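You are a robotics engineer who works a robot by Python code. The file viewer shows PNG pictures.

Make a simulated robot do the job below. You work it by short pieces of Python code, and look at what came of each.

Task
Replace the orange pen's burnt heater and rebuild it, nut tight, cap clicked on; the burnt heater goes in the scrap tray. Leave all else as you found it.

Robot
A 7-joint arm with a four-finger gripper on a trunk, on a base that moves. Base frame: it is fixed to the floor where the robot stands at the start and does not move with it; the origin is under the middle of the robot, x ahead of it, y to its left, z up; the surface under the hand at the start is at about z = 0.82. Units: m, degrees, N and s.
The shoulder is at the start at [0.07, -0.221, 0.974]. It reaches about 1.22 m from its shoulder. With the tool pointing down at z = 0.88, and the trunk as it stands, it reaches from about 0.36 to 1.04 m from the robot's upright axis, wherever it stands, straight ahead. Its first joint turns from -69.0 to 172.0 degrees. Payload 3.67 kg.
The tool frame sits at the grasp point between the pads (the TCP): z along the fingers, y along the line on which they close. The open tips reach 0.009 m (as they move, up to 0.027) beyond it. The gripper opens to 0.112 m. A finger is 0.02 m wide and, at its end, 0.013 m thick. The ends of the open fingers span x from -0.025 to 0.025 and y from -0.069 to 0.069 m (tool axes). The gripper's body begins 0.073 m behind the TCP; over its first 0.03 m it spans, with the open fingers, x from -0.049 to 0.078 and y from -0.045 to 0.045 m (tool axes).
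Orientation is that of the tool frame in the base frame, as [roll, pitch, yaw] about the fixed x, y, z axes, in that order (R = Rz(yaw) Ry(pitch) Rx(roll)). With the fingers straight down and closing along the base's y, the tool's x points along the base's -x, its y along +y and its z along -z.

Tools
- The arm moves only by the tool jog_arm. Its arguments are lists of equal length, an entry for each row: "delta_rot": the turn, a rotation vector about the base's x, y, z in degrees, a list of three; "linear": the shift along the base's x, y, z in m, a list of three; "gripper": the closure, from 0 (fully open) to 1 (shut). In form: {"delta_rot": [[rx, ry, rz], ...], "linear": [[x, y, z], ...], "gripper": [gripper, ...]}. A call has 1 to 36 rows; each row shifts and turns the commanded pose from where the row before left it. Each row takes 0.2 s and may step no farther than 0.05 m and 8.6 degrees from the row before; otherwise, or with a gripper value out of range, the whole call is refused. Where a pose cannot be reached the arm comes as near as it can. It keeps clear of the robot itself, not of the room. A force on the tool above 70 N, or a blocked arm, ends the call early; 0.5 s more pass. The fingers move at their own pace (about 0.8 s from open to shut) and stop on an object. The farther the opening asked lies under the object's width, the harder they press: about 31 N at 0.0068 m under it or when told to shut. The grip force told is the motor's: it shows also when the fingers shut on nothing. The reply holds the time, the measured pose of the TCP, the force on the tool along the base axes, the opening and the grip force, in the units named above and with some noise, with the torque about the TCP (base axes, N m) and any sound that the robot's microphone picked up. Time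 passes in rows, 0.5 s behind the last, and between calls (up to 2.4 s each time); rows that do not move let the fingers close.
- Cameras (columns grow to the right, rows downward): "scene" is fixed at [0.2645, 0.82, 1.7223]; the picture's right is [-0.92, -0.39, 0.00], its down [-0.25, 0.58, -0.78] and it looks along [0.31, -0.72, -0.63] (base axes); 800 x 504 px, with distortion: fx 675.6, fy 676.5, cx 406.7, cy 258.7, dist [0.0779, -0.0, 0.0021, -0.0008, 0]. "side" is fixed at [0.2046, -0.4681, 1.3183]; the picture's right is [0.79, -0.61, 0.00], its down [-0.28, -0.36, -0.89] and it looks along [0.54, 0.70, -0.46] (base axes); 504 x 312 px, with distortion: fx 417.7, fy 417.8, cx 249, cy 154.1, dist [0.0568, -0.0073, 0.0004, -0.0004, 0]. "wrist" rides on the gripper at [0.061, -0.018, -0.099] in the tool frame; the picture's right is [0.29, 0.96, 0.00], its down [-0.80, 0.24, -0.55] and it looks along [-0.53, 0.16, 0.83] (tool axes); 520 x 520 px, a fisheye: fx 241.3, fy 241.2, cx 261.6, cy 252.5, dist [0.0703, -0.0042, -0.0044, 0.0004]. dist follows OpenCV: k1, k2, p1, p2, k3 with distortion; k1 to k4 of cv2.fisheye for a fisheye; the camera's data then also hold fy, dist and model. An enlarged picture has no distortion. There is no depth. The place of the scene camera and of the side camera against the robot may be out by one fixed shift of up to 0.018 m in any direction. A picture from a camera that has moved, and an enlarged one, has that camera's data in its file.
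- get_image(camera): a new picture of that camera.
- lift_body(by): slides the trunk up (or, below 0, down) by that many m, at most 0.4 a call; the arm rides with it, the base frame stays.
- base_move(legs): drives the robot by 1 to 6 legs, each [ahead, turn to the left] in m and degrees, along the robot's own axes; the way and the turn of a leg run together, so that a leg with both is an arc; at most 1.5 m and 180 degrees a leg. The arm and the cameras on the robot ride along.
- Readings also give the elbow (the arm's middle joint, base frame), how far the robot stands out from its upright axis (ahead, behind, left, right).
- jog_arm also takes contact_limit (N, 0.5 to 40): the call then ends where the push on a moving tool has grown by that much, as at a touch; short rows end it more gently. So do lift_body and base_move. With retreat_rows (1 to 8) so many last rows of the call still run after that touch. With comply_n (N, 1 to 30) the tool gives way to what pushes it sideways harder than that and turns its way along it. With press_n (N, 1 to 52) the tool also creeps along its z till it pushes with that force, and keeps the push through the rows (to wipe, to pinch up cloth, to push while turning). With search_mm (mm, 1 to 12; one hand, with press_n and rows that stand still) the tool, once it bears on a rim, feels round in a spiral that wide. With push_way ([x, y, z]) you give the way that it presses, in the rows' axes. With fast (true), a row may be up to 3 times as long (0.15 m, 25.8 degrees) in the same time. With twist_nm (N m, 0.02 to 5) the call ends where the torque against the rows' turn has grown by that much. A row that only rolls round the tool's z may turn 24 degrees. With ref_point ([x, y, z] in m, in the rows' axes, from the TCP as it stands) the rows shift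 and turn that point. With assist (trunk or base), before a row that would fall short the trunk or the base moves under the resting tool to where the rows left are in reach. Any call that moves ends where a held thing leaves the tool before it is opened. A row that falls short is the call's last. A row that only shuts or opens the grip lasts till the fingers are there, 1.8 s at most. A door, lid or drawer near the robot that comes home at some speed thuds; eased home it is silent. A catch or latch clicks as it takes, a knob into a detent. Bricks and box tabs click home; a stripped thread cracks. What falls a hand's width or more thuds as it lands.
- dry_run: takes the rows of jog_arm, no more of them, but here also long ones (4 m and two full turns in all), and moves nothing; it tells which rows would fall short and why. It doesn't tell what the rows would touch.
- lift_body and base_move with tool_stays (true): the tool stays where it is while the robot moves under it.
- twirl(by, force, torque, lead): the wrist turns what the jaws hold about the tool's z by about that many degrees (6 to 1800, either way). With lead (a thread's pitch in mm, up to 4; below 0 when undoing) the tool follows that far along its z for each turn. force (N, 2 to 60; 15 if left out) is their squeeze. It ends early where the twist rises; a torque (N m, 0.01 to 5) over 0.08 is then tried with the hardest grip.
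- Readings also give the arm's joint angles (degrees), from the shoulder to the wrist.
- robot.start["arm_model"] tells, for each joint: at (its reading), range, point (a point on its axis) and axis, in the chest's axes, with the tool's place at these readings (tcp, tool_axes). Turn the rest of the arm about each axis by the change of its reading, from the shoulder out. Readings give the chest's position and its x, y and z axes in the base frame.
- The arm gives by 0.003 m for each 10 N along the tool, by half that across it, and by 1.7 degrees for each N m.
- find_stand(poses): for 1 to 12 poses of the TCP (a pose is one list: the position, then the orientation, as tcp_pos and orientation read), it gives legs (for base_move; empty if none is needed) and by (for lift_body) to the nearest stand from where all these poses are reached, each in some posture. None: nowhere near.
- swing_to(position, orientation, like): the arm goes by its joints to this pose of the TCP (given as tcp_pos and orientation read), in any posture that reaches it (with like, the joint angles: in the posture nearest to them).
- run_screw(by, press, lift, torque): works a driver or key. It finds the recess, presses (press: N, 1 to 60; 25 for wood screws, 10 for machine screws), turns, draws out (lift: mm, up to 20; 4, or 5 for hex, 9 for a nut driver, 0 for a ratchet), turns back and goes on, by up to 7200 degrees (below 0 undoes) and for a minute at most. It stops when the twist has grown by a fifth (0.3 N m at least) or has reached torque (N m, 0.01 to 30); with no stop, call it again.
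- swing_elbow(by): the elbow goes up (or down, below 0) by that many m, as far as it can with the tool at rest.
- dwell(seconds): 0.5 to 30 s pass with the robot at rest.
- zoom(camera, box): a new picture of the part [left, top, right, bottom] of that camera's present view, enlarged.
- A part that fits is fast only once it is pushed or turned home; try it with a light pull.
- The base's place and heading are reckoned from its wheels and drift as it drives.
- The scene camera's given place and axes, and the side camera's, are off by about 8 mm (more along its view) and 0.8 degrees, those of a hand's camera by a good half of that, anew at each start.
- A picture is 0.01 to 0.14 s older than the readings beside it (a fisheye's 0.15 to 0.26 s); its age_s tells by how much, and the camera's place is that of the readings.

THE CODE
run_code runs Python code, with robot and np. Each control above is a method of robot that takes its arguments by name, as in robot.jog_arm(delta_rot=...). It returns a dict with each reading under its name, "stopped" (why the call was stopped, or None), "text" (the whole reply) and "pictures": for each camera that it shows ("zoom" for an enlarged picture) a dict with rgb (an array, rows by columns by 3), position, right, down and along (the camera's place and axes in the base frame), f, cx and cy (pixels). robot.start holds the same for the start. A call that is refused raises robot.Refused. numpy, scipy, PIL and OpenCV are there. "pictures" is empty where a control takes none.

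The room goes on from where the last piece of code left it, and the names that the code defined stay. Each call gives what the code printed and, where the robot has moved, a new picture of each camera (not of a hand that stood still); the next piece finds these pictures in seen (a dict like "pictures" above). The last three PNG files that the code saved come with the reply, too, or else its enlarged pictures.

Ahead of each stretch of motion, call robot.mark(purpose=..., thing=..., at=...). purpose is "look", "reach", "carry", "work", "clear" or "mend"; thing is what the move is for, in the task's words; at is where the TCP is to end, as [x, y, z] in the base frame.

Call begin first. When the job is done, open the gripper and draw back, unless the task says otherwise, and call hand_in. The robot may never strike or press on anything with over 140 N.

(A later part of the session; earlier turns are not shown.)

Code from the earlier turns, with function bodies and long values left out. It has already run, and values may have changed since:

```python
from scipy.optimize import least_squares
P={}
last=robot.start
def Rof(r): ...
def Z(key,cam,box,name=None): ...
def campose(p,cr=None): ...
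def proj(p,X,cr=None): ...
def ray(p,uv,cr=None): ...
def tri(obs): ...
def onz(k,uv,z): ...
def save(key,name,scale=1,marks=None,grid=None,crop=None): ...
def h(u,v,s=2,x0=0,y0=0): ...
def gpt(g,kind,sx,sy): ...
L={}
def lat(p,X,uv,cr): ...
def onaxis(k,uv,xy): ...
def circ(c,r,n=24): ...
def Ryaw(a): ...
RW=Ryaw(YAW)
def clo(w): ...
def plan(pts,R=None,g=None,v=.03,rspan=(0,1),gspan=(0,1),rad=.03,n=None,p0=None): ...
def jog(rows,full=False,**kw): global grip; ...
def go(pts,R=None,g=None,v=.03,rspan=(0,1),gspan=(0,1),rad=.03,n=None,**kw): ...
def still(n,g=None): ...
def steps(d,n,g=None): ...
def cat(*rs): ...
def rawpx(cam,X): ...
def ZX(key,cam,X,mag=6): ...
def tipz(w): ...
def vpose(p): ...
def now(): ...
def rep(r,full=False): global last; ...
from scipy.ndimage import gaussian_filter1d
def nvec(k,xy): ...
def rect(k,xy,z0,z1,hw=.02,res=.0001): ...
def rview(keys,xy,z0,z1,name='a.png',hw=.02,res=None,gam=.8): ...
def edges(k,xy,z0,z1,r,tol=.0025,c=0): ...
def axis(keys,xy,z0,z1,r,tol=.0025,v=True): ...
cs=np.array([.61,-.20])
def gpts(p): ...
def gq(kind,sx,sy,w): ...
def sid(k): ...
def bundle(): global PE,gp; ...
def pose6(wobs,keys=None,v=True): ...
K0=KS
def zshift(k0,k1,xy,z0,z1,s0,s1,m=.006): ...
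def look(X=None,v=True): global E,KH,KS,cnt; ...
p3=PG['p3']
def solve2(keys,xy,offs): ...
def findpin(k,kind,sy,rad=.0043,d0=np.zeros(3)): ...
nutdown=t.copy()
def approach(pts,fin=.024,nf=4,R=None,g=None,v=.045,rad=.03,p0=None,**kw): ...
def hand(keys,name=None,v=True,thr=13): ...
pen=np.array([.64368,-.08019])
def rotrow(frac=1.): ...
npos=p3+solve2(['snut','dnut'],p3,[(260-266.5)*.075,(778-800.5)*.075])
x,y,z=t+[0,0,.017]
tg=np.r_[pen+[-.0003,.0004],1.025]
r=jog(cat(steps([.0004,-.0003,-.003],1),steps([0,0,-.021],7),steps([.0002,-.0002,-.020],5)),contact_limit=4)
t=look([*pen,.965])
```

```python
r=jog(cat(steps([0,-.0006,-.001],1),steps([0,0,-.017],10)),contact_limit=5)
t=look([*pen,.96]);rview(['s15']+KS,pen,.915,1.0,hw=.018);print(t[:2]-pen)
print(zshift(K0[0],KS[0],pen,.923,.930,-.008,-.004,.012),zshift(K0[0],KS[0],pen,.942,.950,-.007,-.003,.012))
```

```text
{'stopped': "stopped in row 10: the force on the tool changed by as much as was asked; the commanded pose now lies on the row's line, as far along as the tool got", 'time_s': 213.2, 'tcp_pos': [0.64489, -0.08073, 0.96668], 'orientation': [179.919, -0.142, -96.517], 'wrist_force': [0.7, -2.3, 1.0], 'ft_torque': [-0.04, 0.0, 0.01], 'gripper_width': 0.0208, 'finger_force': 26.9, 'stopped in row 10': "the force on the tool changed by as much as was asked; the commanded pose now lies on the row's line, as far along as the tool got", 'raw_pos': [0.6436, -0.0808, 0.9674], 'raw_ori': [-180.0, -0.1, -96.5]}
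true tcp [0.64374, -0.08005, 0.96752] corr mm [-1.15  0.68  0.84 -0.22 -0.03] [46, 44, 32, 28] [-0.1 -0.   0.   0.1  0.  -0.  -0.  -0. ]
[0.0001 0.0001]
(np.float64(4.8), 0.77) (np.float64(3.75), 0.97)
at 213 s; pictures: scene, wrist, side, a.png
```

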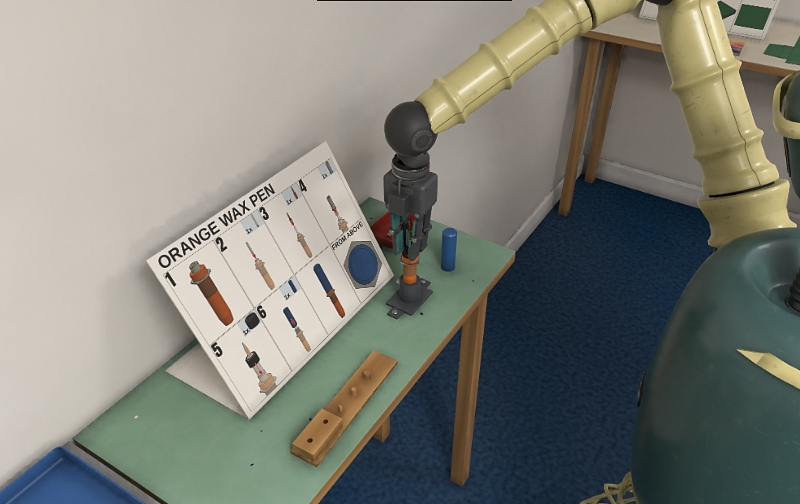

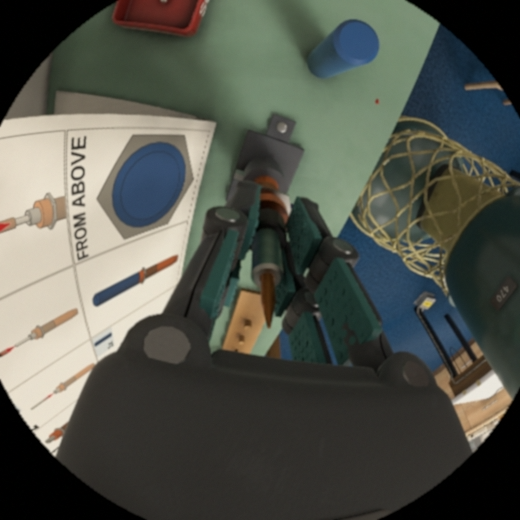

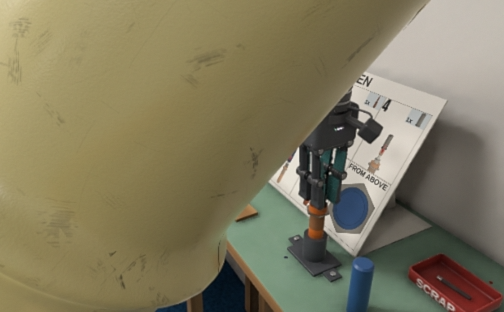

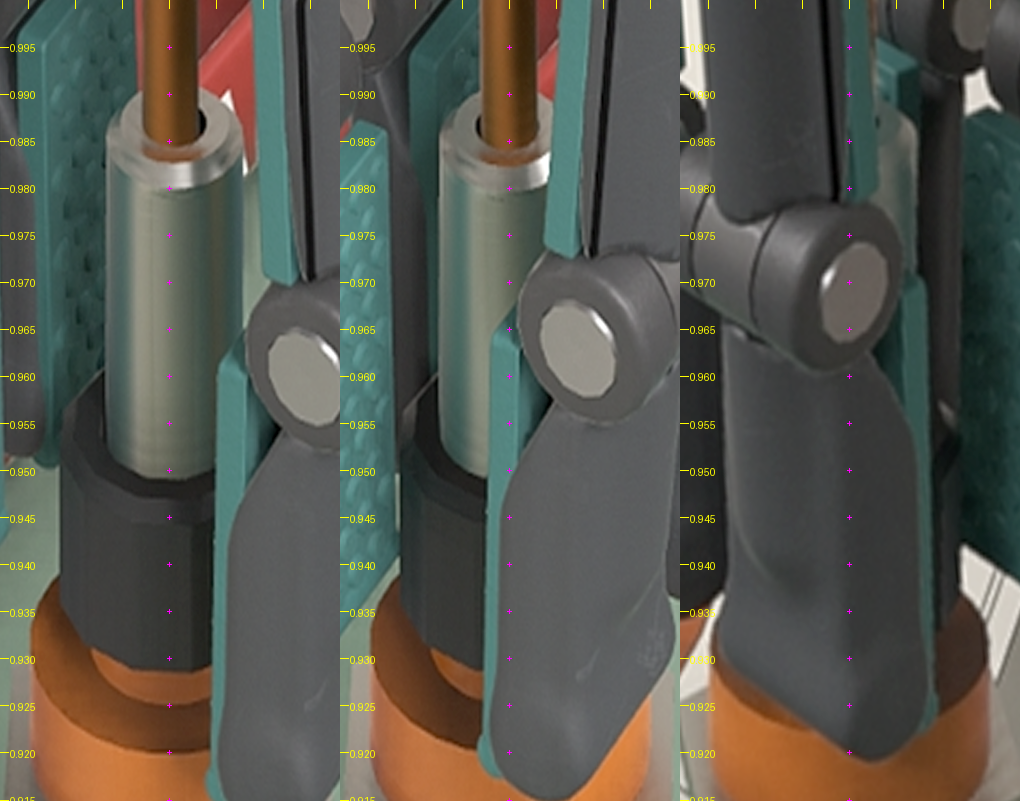

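```python
robot.mark(purpose='work',thing='nut',at=[*pen,.9635])
r=rep(robot.twirl(by=360,force=18,torque=.2,lead=1),full=True);grip=clo(r['gripper_width'])
t=look([*pen,.96]);rview([K0[0]]+KS,pen,.915,1.0,hw=.018);print(t[:2]-pen)
print(zshift(K0[0],KS[0],pen,.942,.950,-.005,.002,.012))
```

```text
{'stopped': None, 'time_s': 233.1, 'tcp_pos': [0.64307, -0.08108, 0.96628], 'orientation': [-179.947, 0.087, -96.977], 'wrist_force': [-0.2, 0.8, 0.0], 'mean force': [-0.25, 0.6, 0.54], 'ft_torque': [-0.02, 0.02, -0.02], 'gripper_width': 0.0319, 'finger_force': 0.1, 'fingers rolled': 360.0, 'strokes': 4, 'raw_pos': [0.6436, -0.0806, 0.9654], 'raw_ori': [-180.0, 0.2, -96.9]}
time_s: 233.1
tcp_pos: [0.6436, -0.0806, 0.9654]
orientation: [-180.0, 0.2, -96.9]
wrist_force: [-0.2, 0.8, 0.0]
mean force: [-0.25, 0.6, 0.54]
ft_torque: [-0.02, 0.02, -0.02]
gripper_width: 0.0319
finger_force: 0.1
joint angles: [150.0, 22.3, 38.4, 111.0, -39.8, -62.4, -33.8]
elbow: [0.3358, -0.3981, 1.3836]
trunk travel left (down, up): [-0.423, 0.417]
robot x, y, heading: [-0.0008, -0.0014, -0.1]
stands out: [0.71, 0.28, 0.3, 0.489]
chest position: [0.0011, -0.0005, 0.9764]
chest axes: [[1.0, 0.0, -0.0001], [0.0, 1.0, 0.0], [0.0001, 0.0, 1.0]]
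fingers rolled: 360.0
strokes: 4
true tcp [0.64334, -0.08011, 0.9669] corr mm [0.27 0.97 0.62 0.59 0.68] [45, 43, 31, 29] [ 0.1  0.  -0.1  0.1 -0.2  0.   0.2 -0.1]
[-0.0003  0.0001]
(np.float64(2.9), 0.98)
at 233 s; pictures: scene, wrist, side, a.png
```

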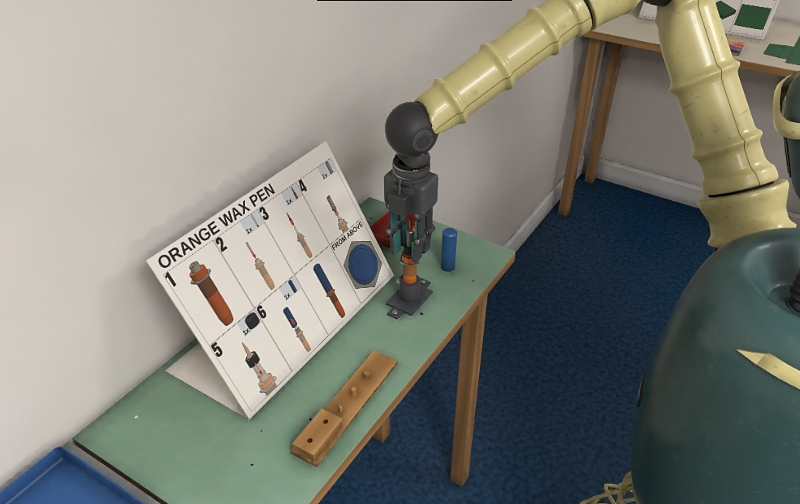

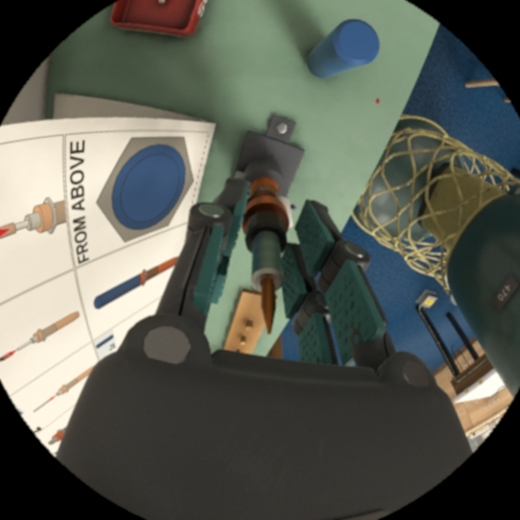

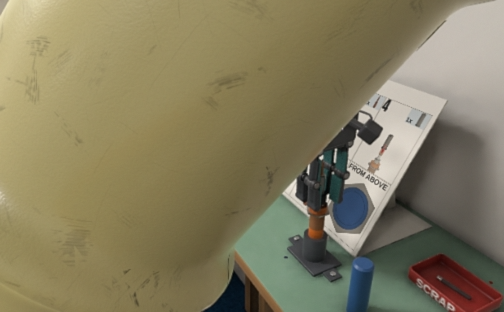

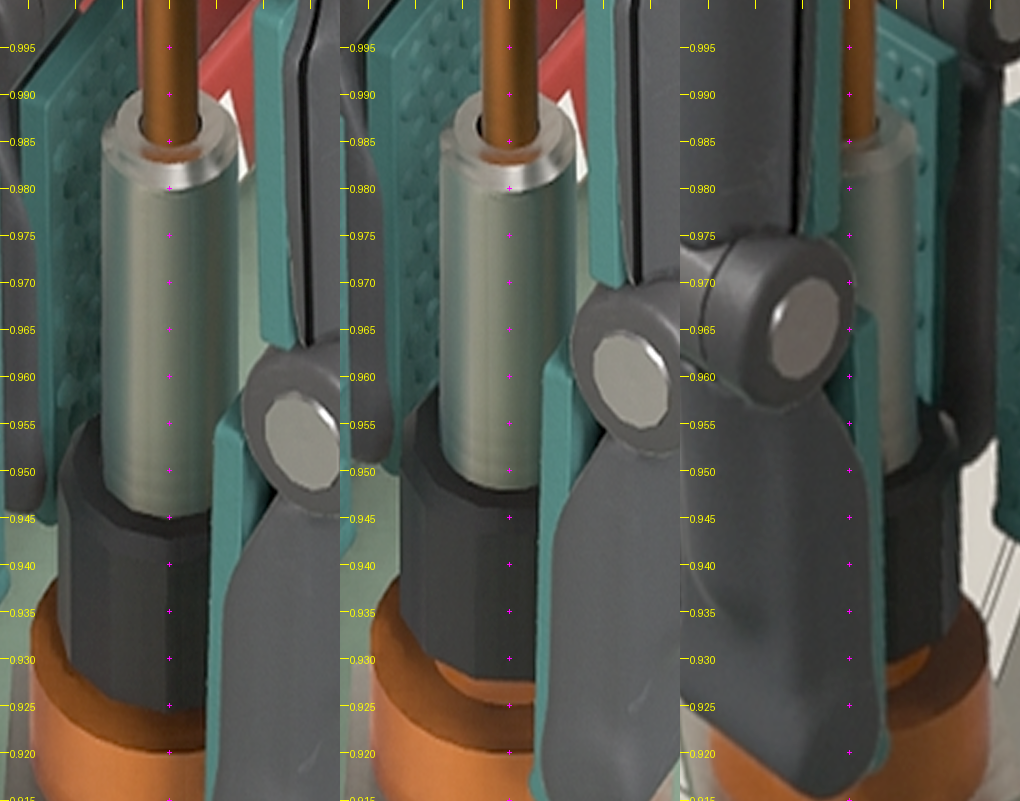

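```python
r=rep(robot.twirl(by=1260,force=20,torque=.25,lead=1),full=True);grip=clo(r['gripper_width'])
t=look([*pen,.96]);rview([K0[0]]+KS,pen,.915,1.0,hw=.018);print(t[:2]-pen)
print(zshift(K0[0],KS[0],pen,.942,.950,-.005,.002,.012))
```

```text
{'stopped': 'the twist at the wrist rose to the torque asked for', 'time_s': 293.5, 'tcp_pos': [0.64433, -0.08206, 0.96229], 'orientation': [179.354, 0.443, -38.972], 'wrist_force': [-0.3, 0.5, -0.6], 'mean force': [-0.22, 0.74, 0.24], 'ft_torque': [-0.04, -0.01, 0.0], 'gripper_width': 0.0319, 'finger_force': 0.0, 'fingers rolled': 1078.0, 'strokes': 10, 'raw_pos': [0.6438, -0.0811, 0.9617], 'raw_ori': [179.5, 0.4, -39.0]}
time_s: 293.5
tcp_pos: [0.6438, -0.0811, 0.9617]
orientation: [179.5, 0.4, -39.0]
wrist_force: [-0.3, 0.5, -0.6]
mean force: [-0.22, 0.74, 0.24]
ft_torque: [-0.04, -0.01, 0.0]
gripper_width: 0.0319
finger_force: 0.0
joint angles: [141.8, 29.4, 49.5, 110.7, -49.6, -70.4, -83.6]
elbow: [0.3805, -0.453, 1.3264]
trunk travel left (down, up): [-0.422, 0.418]
robot x, y, heading: [-0.0008, -0.0014, -0.1]
stands out: [0.728, 0.28, 0.3, 0.546]
chest position: [0.0012, -0.0009, 0.9761]
chest axes: [[1.0, -0.0001, -0.0002], [0.0001, 1.0, 0.0004], [0.0002, -0.0004, 1.0]]
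fingers rolled: 1078.0
strokes: 10
stopped: the twist at the wrist rose to the torque asked for
true tcp [0.64433, -0.08206, 0.96229] corr mm [0. 0. 0. 0. 0.] [] []
[ 0.0006 -0.0019]
(np.float64(0.85), 0.42)
at 294 s; pictures: scene, wrist, side, a.png
```

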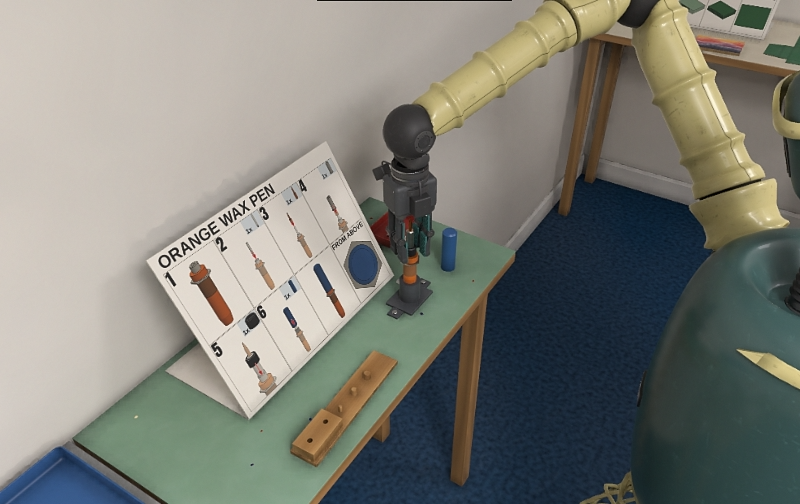

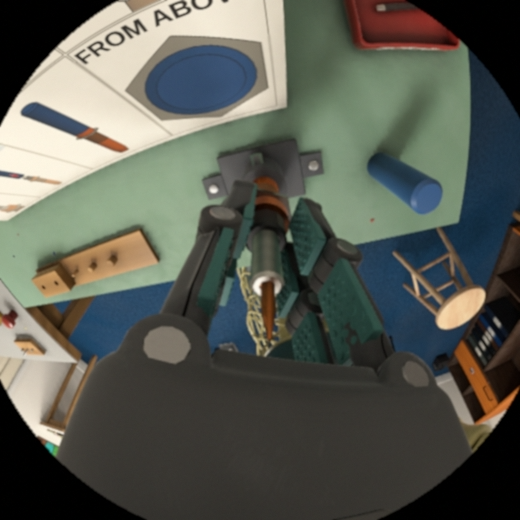

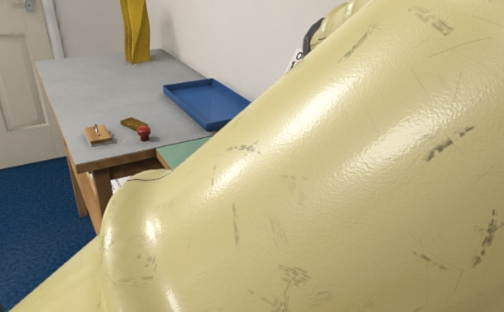

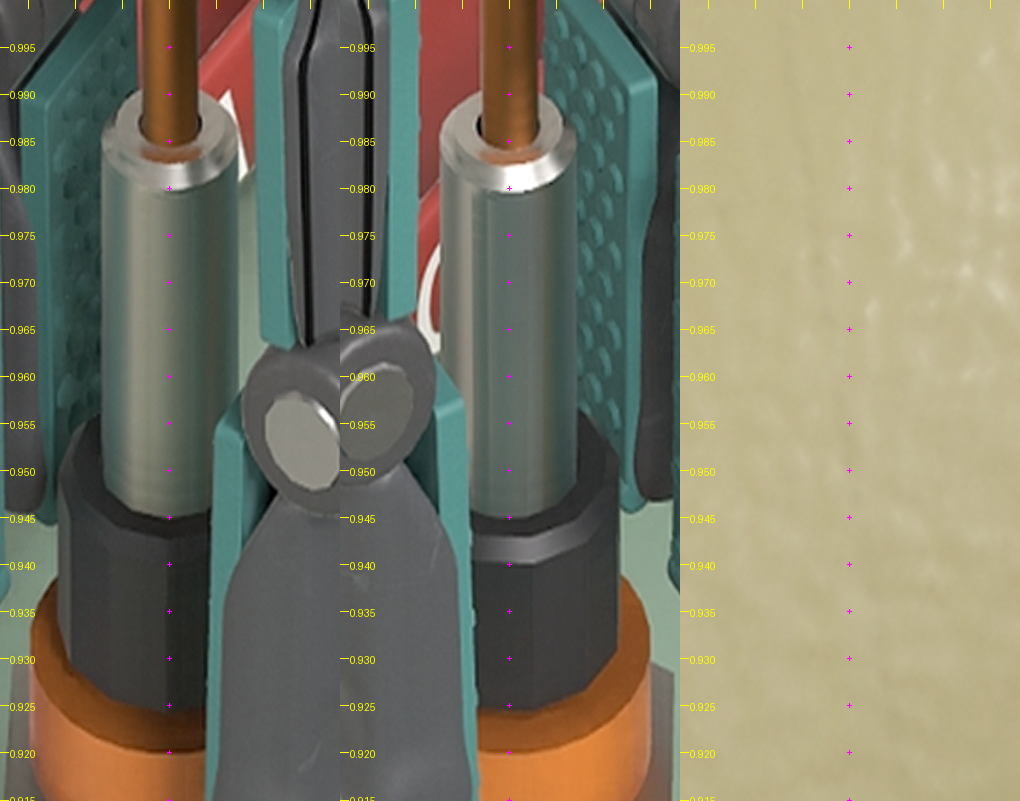

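```python
ZX('sT','scene',[*pen,.965],7)
print({k:P['sT'][k] for k in('f','cx','cy')},{k:P['s3'][k] for k in('f','cx','cy')})
rview(['s3','sT'],pen,.917,.957,hw=.014,gam=.6)
def vedge(k,z0,z1,s0,s1):
    a,s,z=rect(k,pen,z0,z1,.015,.00002);a=a.astype(float);out=[]
    for c in np.arange(s0,s1,.0005):
        pr=a[:,(s>=c)&(s<c+.0005)].mean(1);gm=np.linalg.norm(gaussian_filter1d(pr,8,axis=0,order=1),axis=1);i=gm.argmax();w=gm[max(0,i-15):i+16]**2
        out.append((z[max(0,i-15):i+16]*w).sum()/w.sum())
    return np.array(out)*1e3
for nm,a in dict(nutbottom=(.9235,.928,-.003,.006),nuttop=(.9443,.949,-.003,.005),collar=(.918,.9215,-.003,.004)).items():
    e0,e1=vedge('s3',*a),vedge('sT',*a);print(nm,np.round(e1-e0,2),np.round((e1-e0).mean(),3))
```

```text
{'f': 4743.3, 'cx': 376.6, 'cy': 384.0} {'f': 4743.3, 'cx': 376.6, 'cy': 390.8}
nutbottom [-0.09 -0.02  0.1   0.22  0.26  0.3   0.21  0.08 -0.07 -0.16 -0.28 -0.26 -0.11 -0.04  0.08  0.28  0.36  0.33] 0.066
nuttop [-0.16 -0.23 -0.16 -0.12 -0.1  -0.05 -0.07 -0.14 -0.19 -0.22 -0.11  0.02  0.12  0.19  0.05 -0.14] -0.082
collar [ 0.07 -0.05 -0.05  0.05  0.05  0.07  0.13  0.12  0.09  0.05 -0.02 -0.01  0.07 -0.02] 0.04
at 294 s; pictures: a.png
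```

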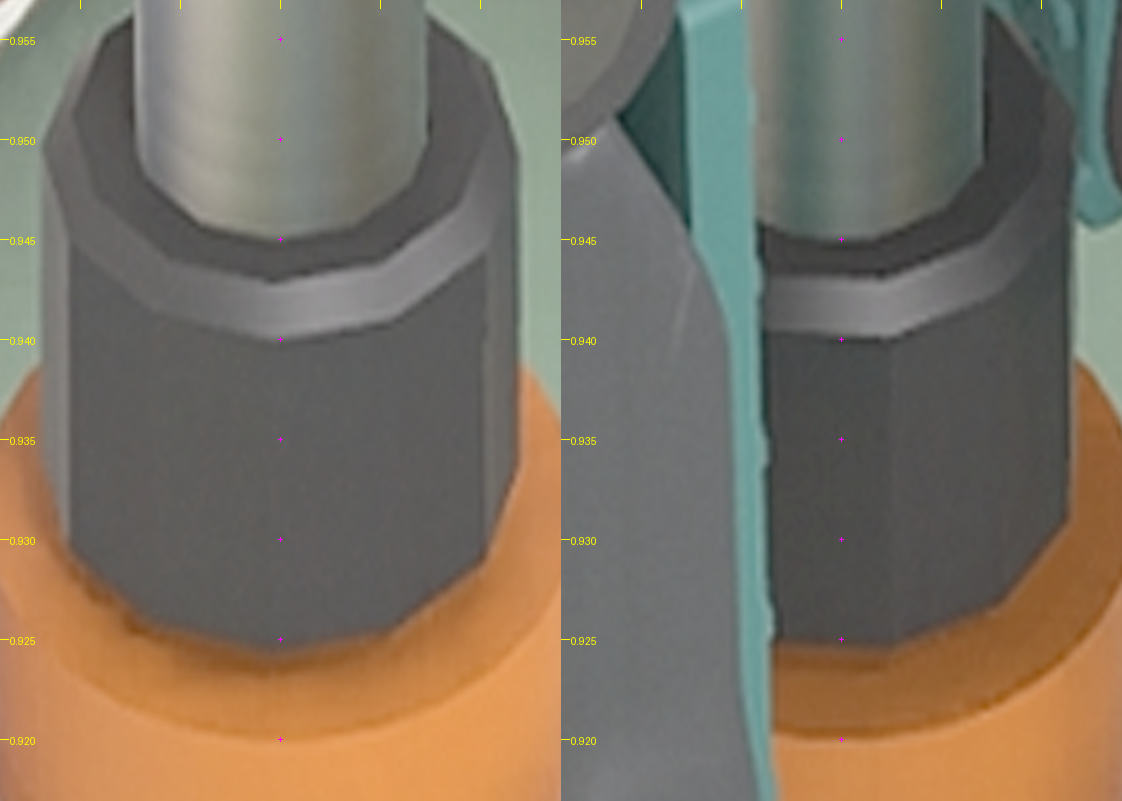

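```python
ZX('w17','wrist',[*pen,.96],2.2)
save('w17','a.png',2,proj(P['w17'],np.r_[[L['tip'],L['sA'],L['sB']],circ([*pen,.9845],.0073,12)]))
hand(KH,'b.png',thr=5)
```

```text
true tcp [0.64478, -0.08154, 0.9623] corr mm [0.45 0.52 0.01 0.57 0.  ] [8, 6] [ 0.1 -0.  -0.1  0. ]
at 294 s; pictures: a.png, b.png
```

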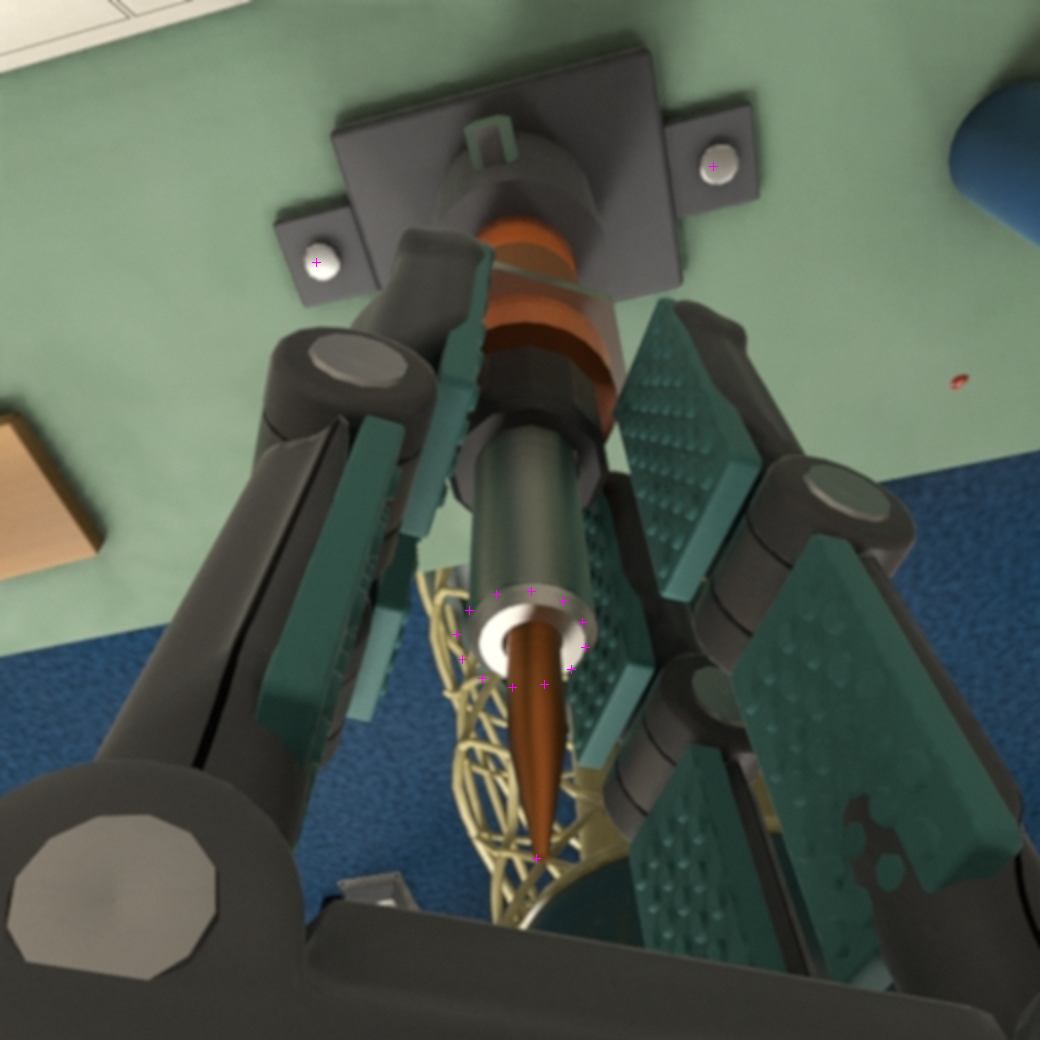

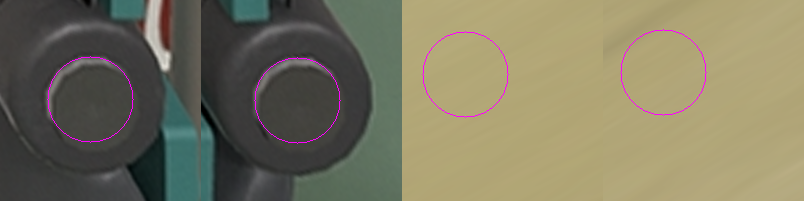

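```python
r=jog(cat(steps([-.0005,.0009,0],1,clo(.027)),still(1,clo(.012))))
y0=r['orientation'][2]
a=still(20);a['delta_rot']=[[0,0,-.7]]*20
r=jog(a,twist_nm=.3);print('turned',r['orientation'][2]-y0)
ZX('sT2','scene',[*pen,.965],7);rview(['sT','sT2'],pen,.917,.957,hw=.014,gam=.6)
```

```text
{'stopped': None, 'time_s': 294.2, 'tcp_pos': [0.64407, -0.08, 0.96236], 'orientation': [179.458, 0.353, -38.988], 'wrist_force': [-1.3, -5.0, -0.2], 'ft_torque': [-0.04, -0.03, -0.01], 'gripper_width': 0.0209, 'finger_force': 24.9, 'raw_pos': [0.6434, -0.0815, 0.9632], 'raw_ori': [179.5, 0.4, -39.0]}
{'stopped': 'stopped in row 5: the torque grew by the amount asked; the commanded pose is now the measured one', 'time_s': 296.8, 'tcp_pos': [0.64397, -0.08086, 0.96299], 'orientation': [179.261, 0.411, -41.718], 'wrist_force': [0.8, -3.1, -0.4], 'ft_torque': [-0.05, -0.02, 0.0], 'gripper_width': 0.0209, 'finger_force': 24.7, 'stopped in row 5': 'the torque grew by the amount asked; the commanded pose is now the measured one', 'raw_pos': [0.6435, -0.0815, 0.9632], 'raw_ori': [179.2, 0.4, -41.7]}
turned -2.730000000000004
at 297 s; pictures: scene, wrist, side, a.png
```

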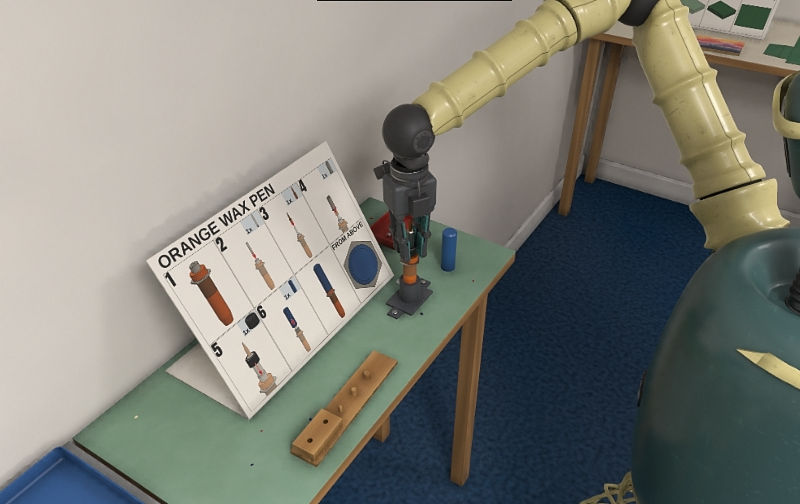

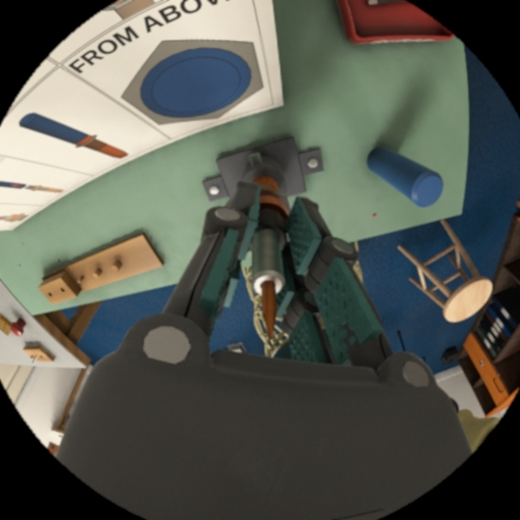

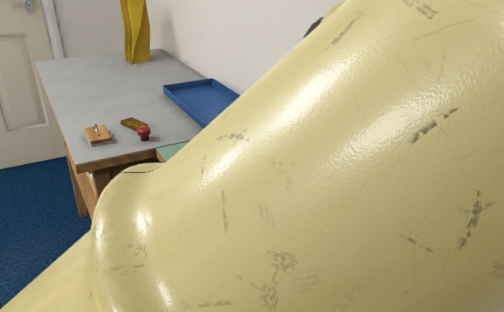

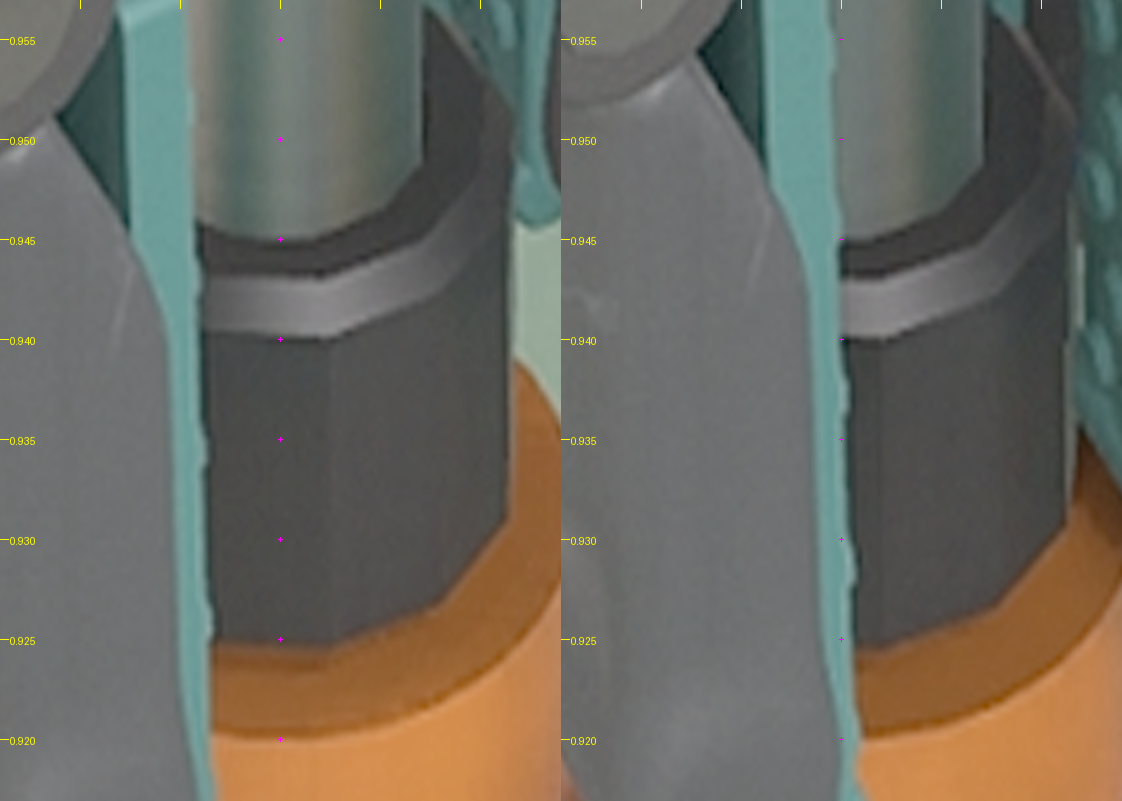

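```python
def nutfit(k,zg,s0,s1):
    o,_=campose(P[k]);dist=np.linalg.norm(o[:2]-pen);te=(o[2]-zg)/dist
    a,s,z=rect(k,pen,zg-.012,zg+.002,.013,.00004);a=a.astype(float);R_=.012;pts=[]
    for c in np.arange(s0,s1,.0002):
        zz=zg-np.sqrt(R_**2-c**2)*te*.985;m=abs(z-zz)<.0011;pr=a[m][:,abs(s-c)<=.0001].mean(1)[:,0]
        gm=gaussian_filter1d(pr,4,order=1);i=gm.argmax();w=np.maximum(gm-gm[i]*.5,0)*(abs(np.arange(len(gm))-i)<12);pts.append((c,(z[m]*w).sum()/w.sum()))
    pts=np.array(pts)
    def mod(x):
        an=np.radians(x[0]+np.arange(-3,4)*30);an=an[abs(an)<np.pi/2+.2];vx=R_*np.sin(an)+x[2];vz=x[1]-R_*np.cos(an)*te;i=np.argsort(vx)
        return np.r_[(np.interp(pts[:,0],vx[i],vz[i])-pts[:,1])/5e-5,x[2]/3e-5]
    b=min((least_squares(mod,[p,zg,0],loss='soft_l1',x_scale=[1,1e-4,1e-4]) for p in(-10,0,10)),key=lambda q:q.cost)
    return round(b.x[0],1),round(b.x[1]*1e3,3),round(b.x[2]*1e3,2),round(float(np.median(abs(b.fun)))*.05,3)
ks=[k for k in P if k[0]=='s' and k[1:].isdigit()];print(ks[-5:])
for k,zg,s0,s1 in[('s3',.934,-.009,.009),('s3',.934,-.003,.009),('s5p',.934,-.009,.009),('s5p',.934,-.003,.009),('s11',.934,-.009,.003),('s12',.935,-.009,.003),('s13',.937,-.009,.003),('s15',.938,-.009,.004),(ks[-2],.937,-.009,.002),(ks[-1],.934,-.003,.009),('sT',.934,-.003,.009),('sT2',.934,.001,.0105)]:
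    print(k,nutfit(k,zg,s0,s1))
```

```text
['s56', 's57', 's58', 's59', 's60']
s3 (np.float64(-2.2), np.float64(933.906), np.float64(-0.03), 0.027)
s3 (np.float64(-2.2), np.float64(933.916), np.float64(0.01), 0.019)
s5p (np.float64(-2.0), np.float64(933.892), np.float64(-0.04), 0.028)
s5p (np.float64(-2.0), np.float64(933.903), np.float64(-0.01), 0.017)
s11 (np.float64(-4.1), np.float64(933.686), np.float64(0.23), 0.079)
s12 (np.float64(0.0), np.float64(934.988), np.float64(-0.27), 0.055)
s13 (np.float64(3.3), np.float64(936.861), np.float64(0.01), 0.018)
s15 (np.float64(11.0), np.float64(937.849), np.float64(0.02), 0.014)
s59 (np.float64(11.7), np.float64(936.87), np.float64(-0.0), 0.019)
s60 (np.float64(12.7), np.float64(933.792), np.float64(-0.04), 0.028)
sT (np.float64(-18.7), np.float64(933.931), np.float64(0.03), 0.02)
sT2 (np.float64(-20.0), np.float64(933.904), np.float64(-0.03), 0.017)
at 297 s; pictures: none, as the robot has not moved
```

```python
y0=r['orientation'][2]
a=still(16,clo(.008));a['delta_rot']=[[0,0,-.7]]*16;a['linear']=[[0,-.0003,0]]+[[0,0,0]]*15
r=jog(a,twist_nm=.45);print('turned',r['orientation'][2]-y0)
ZX('sT3','scene',[*pen,.965],7);rview(['sT2','sT3'],pen,.917,.957,hw=.014,gam=.6);print(nutfit('sT3',.934,.0,.0105))
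```

```text
{'stopped': 'stopped in row 8: the torque grew by the amount asked; the commanded pose is now the measured one', 'time_s': 300.0, 'tcp_pos': [0.64418, -0.08132, 0.96245], 'orientation': [179.352, 0.501, -45.368], 'wrist_force': [1.7, -2.5, 0.8], 'ft_torque': [-0.07, 0.01, -0.02], 'gripper_width': 0.0209, 'finger_force': 25.4, 'stopped in row 8': 'the torque grew by the amount asked; the commanded pose is now the measured one', 'raw_pos': [0.6434, -0.0816, 0.9632], 'raw_ori': [179.4, 0.4, -45.2]}
turned -3.6499999999999986
(np.float64(-20.4), np.float64(933.909), np.float64(0.0), 0.022)
at 300 s; pictures: scene, wrist, side, a.png
```

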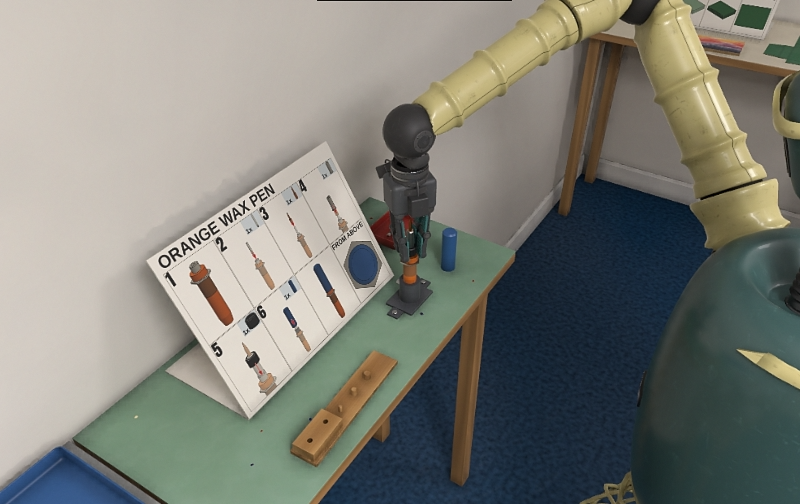

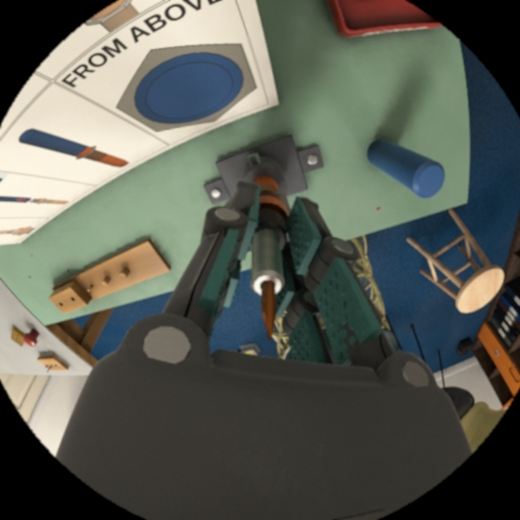

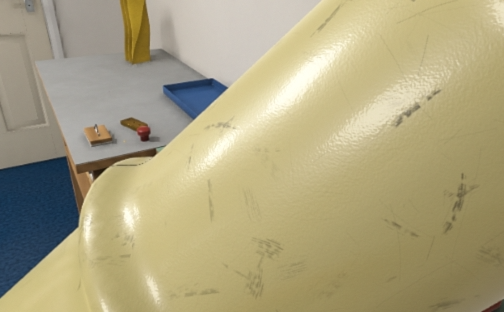

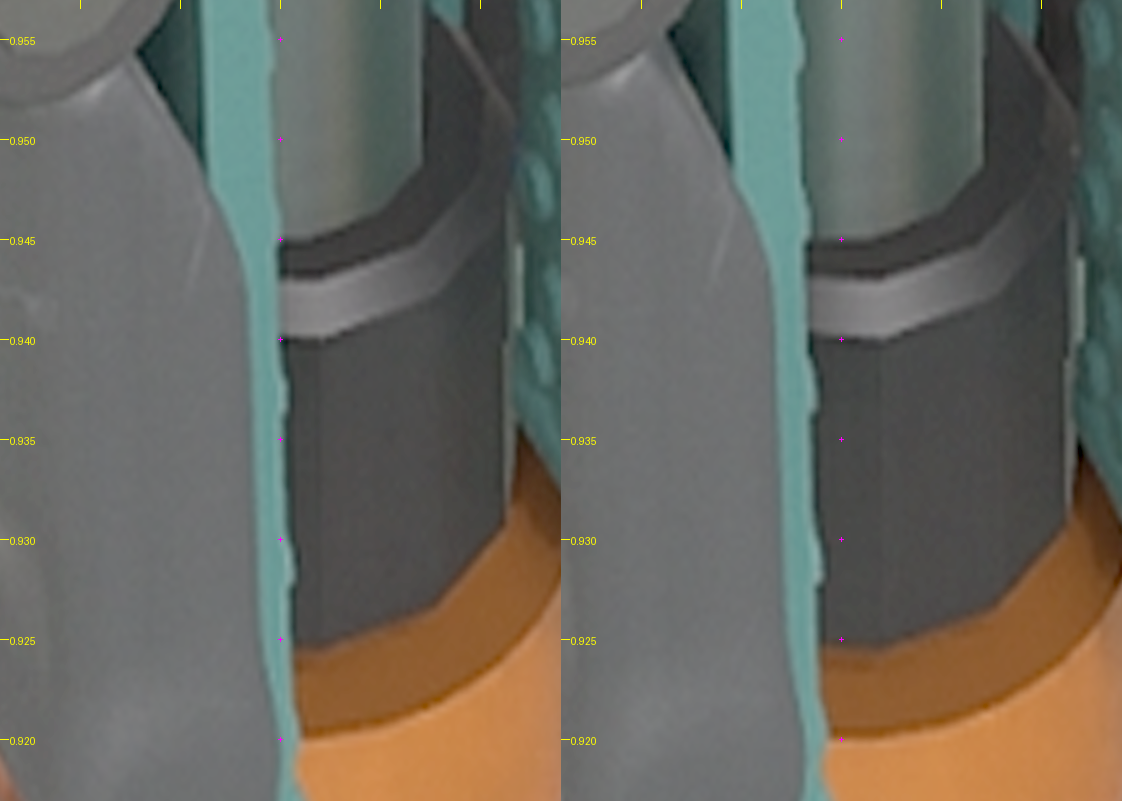

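```python
ZX('scp','scene',[*cs,.87],7);ZX('wcp','wrist',[*cs,.87],3.5)
cp=axis(['scp','wcp'],np.array([.610,-.202]),.85,.87,.015,.003)
t=np.array([.6440,-.0802,.9628]);last['tcp_pos']=t.tolist()
robot.mark(purpose='clear',thing='nut',at=t.tolist())
jog(still(1,clo(.038)))
tg=np.r_[cp,.8935]
robot.mark(purpose='reach',thing='cap',at=tg.tolist())
x,y,z=t
r=jog(approach([[x,y,1.065],[tg[0],tg[1]+.02,1.04],[*tg[:2],.98],tg],fin=.025,nf=4,rad=.022,R=RW,rspan=(.25,.8),g=clo(.046),gspan=(.3,.7),p0=t))
t=look([*cp,.88]);print(t-tg,r['elbow'])
ZX('w18','wrist',[*cp,.9],3);save('w18','b.png',1.5,proj(P['w18'],circ(P['w18']['tcp']+[0,0,.9095-t[2]],.015)))
ZX('sF','scene',[*pen,.965],7);rview(['s3','sF'],pen,.91,1.02);print(nutfit('sF',.934,-.009,.009))
```

```text
z 0.850-0.870 xy [0.61046, -0.20226] off mm [-0.35 -0.5 ] dia [29.4 29.6] str [2.6 5.  4.3 1.8]
{'stopped': None, 'time_s': 300.5, 'tcp_pos': [0.64466, -0.07881, 0.96311], 'orientation': [179.415, 0.481, -45.322], 'wrist_force': [-0.8, -0.4, 0.1], 'mean force': [0.27, -0.91, 0.21], 'ft_torque': [0.01, 0.02, 0.02], 'gripper_width': 0.0377, 'finger_force': 0.0, 'raw_pos': [0.6442, -0.0793, 0.9625], 'raw_ori': [179.4, 0.4, -45.2]}
{'stopped': None, 'time_s': 304.4, 'tcp_pos': [0.61229, -0.20307, 0.89487], 'orientation': [179.922, 0.046, -96.207], 'wrist_force': [-0.2, -0.1, 0.5], 'ft_torque': [-0.01, -0.03, 0.0], 'gripper_width': 0.0454, 'finger_force': 0.1, 'raw_pos': [0.6119, -0.2033, 0.8936], 'raw_ori': [179.8, 0.0, -96.2]}
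true tcp [0.6116, -0.20274, 0.89444] corr mm [-0.69  0.33 -0.43  0.36  0.  ] [40, 14] [ 0.1  0.1 -0.1 -0.1]
[ 0.0011 -0.0005  0.0009] [0.3082, -0.4917, 1.3514]
(np.float64(-20.5), np.float64(933.919), np.float64(0.03), 0.035)
at 304 s; pictures: scene, wrist, side, b.png, a.png
```

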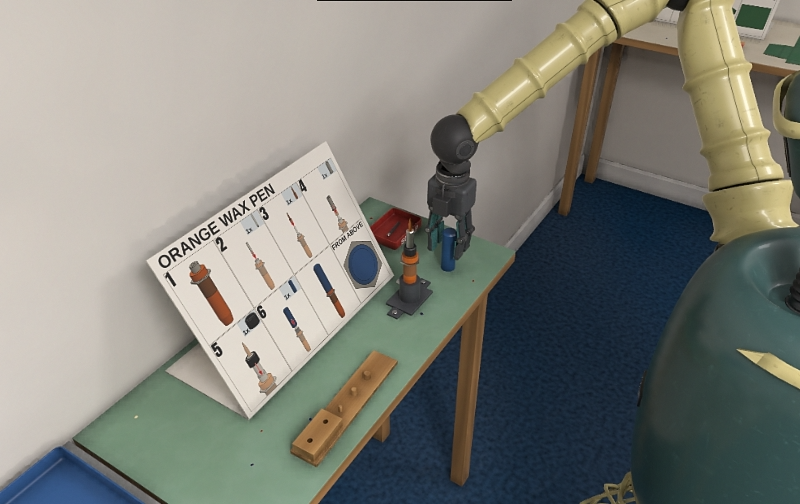

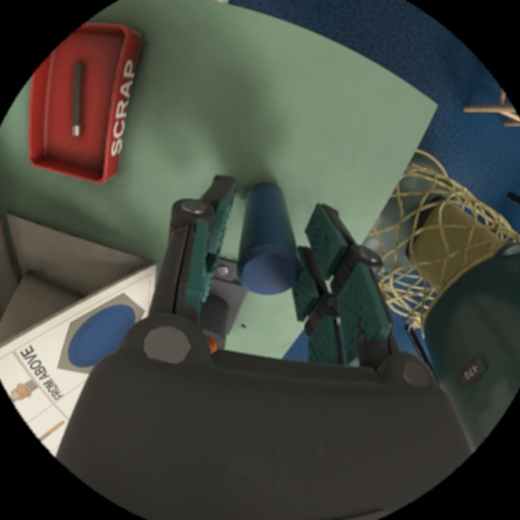

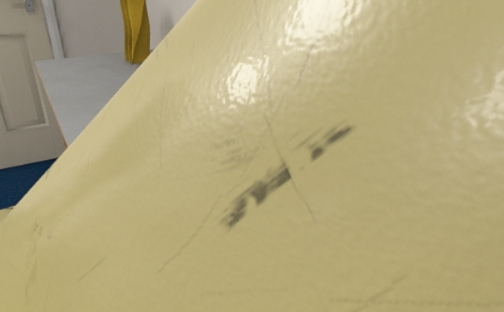

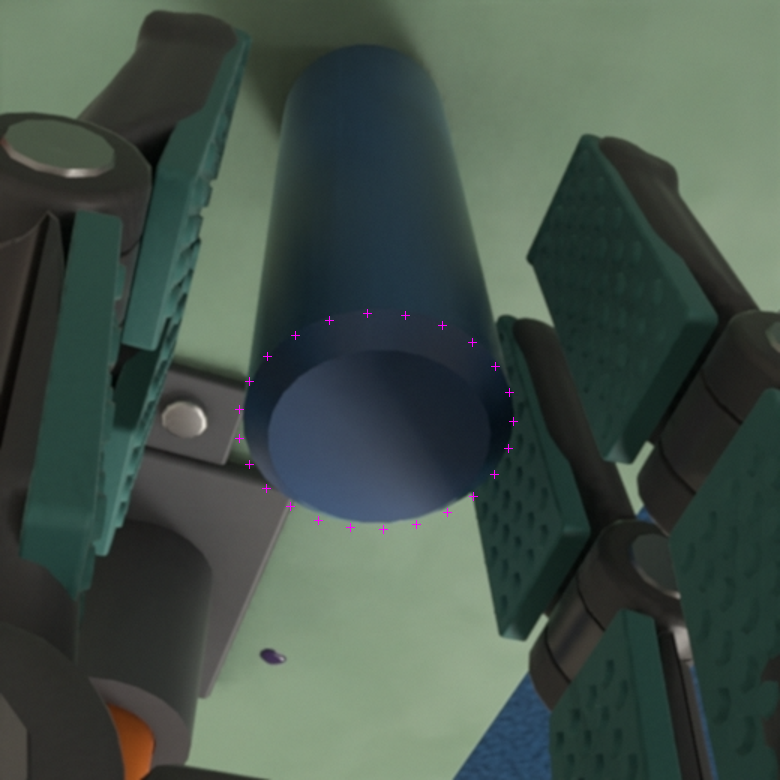

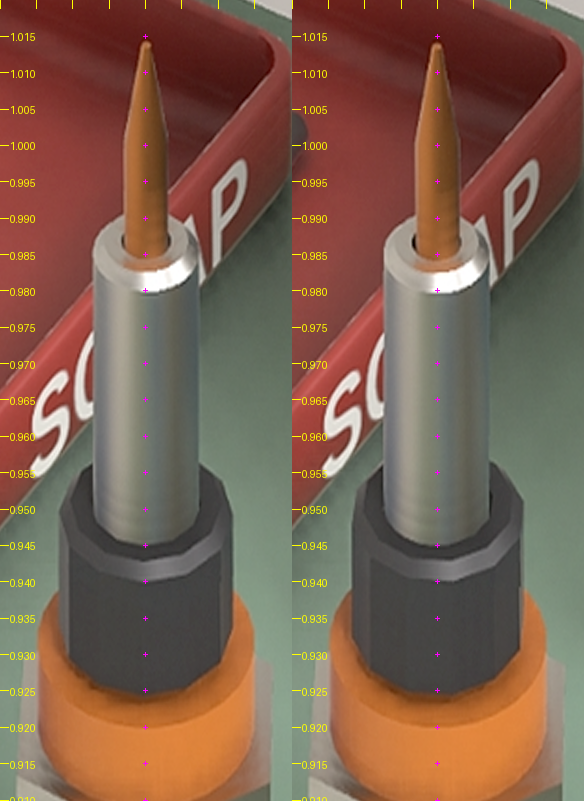

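```python
r=jog(cat(steps([-.0004,0,-.0005],1,clo(.036)),still(1,clo(.031)),still(1,clo(.02))))
t=look([*cp,.88]);capgrip2=t.copy()
robot.mark(purpose='carry',thing='cap',at=[*pen,1.006])
x,y,z=t;tg=np.r_[pen,1.036]
r=jog(approach([[x,y,1.0],[pen[0]-.012,pen[1]-.055,1.125],[*pen,1.125],tg],fin=.04,nf=6,rad=.03,v=.04,p0=t))
t=look([*pen,.965]);rview(KS,pen,.91,1.01,hw=.025);print(t-tg,r['elbow'])
for z in(.965,.975): axis(KS,pen,z,z+.006,.015,.004)
```

```text
{'stopped': None, 'time_s': 306.0, 'tcp_pos': [0.61117, -0.20289, 0.89347], 'orientation': [179.942, 0.047, -96.158], 'wrist_force': [-0.4, 0.6, 0.7], 'mean force': [-0.13, 0.0, 0.4], 'ft_torque': [-0.01, -0.01, -0.02], 'gripper_width': 0.0276, 'finger_force': 30.1, 'raw_pos': [0.6101, -0.2037, 0.8921], 'raw_ori': [179.8, 0.1, -96.2]}
true tcp [0.61062, -0.2031, 0.89321] corr mm [-0.55 -0.21 -0.26 -0.46  0.  ] [38, 14] [-0.1  0.1  0.1 -0.1]
{'stopped': None, 'time_s': 309.5, 'tcp_pos': [0.64252, -0.0796, 1.03665], 'orientation': [179.999, 0.05, -96.113], 'wrist_force': [0.4, 0.8, -1.1], 'ft_torque': [0.01, -0.01, 0.02], 'gripper_width': 0.0276, 'finger_force': 29.7, 'raw_pos': [0.6439, -0.0794, 1.0362], 'raw_ori': [179.8, 0.1, -96.2]}
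true tcp [0.64305, -0.0794, 1.03647] corr mm [ 0.53  0.2  -0.18 -0.86 -0.63] [49, 48, 42, 43] [-0.2  0.   0.1  0.1  0.1  0.2 -0.1 -0.3]
[-0.0006  0.0008  0.0005] [0.315, -0.3992, 1.3977]
z 0.965-0.971 xy [0.64296, -0.07889] off mm [ 0.15 -1.45] dia [29.8 29.8] str [ 8.1  4.1 18.8 20.2]
z 0.975-0.981 xy [0.64297, -0.07892] off mm [ 0.15 -1.42] dia [29.8  29.75] str [10.8  3.4 18.9 18.4]
at 310 s; pictures: scene, wrist, side, a.png
```

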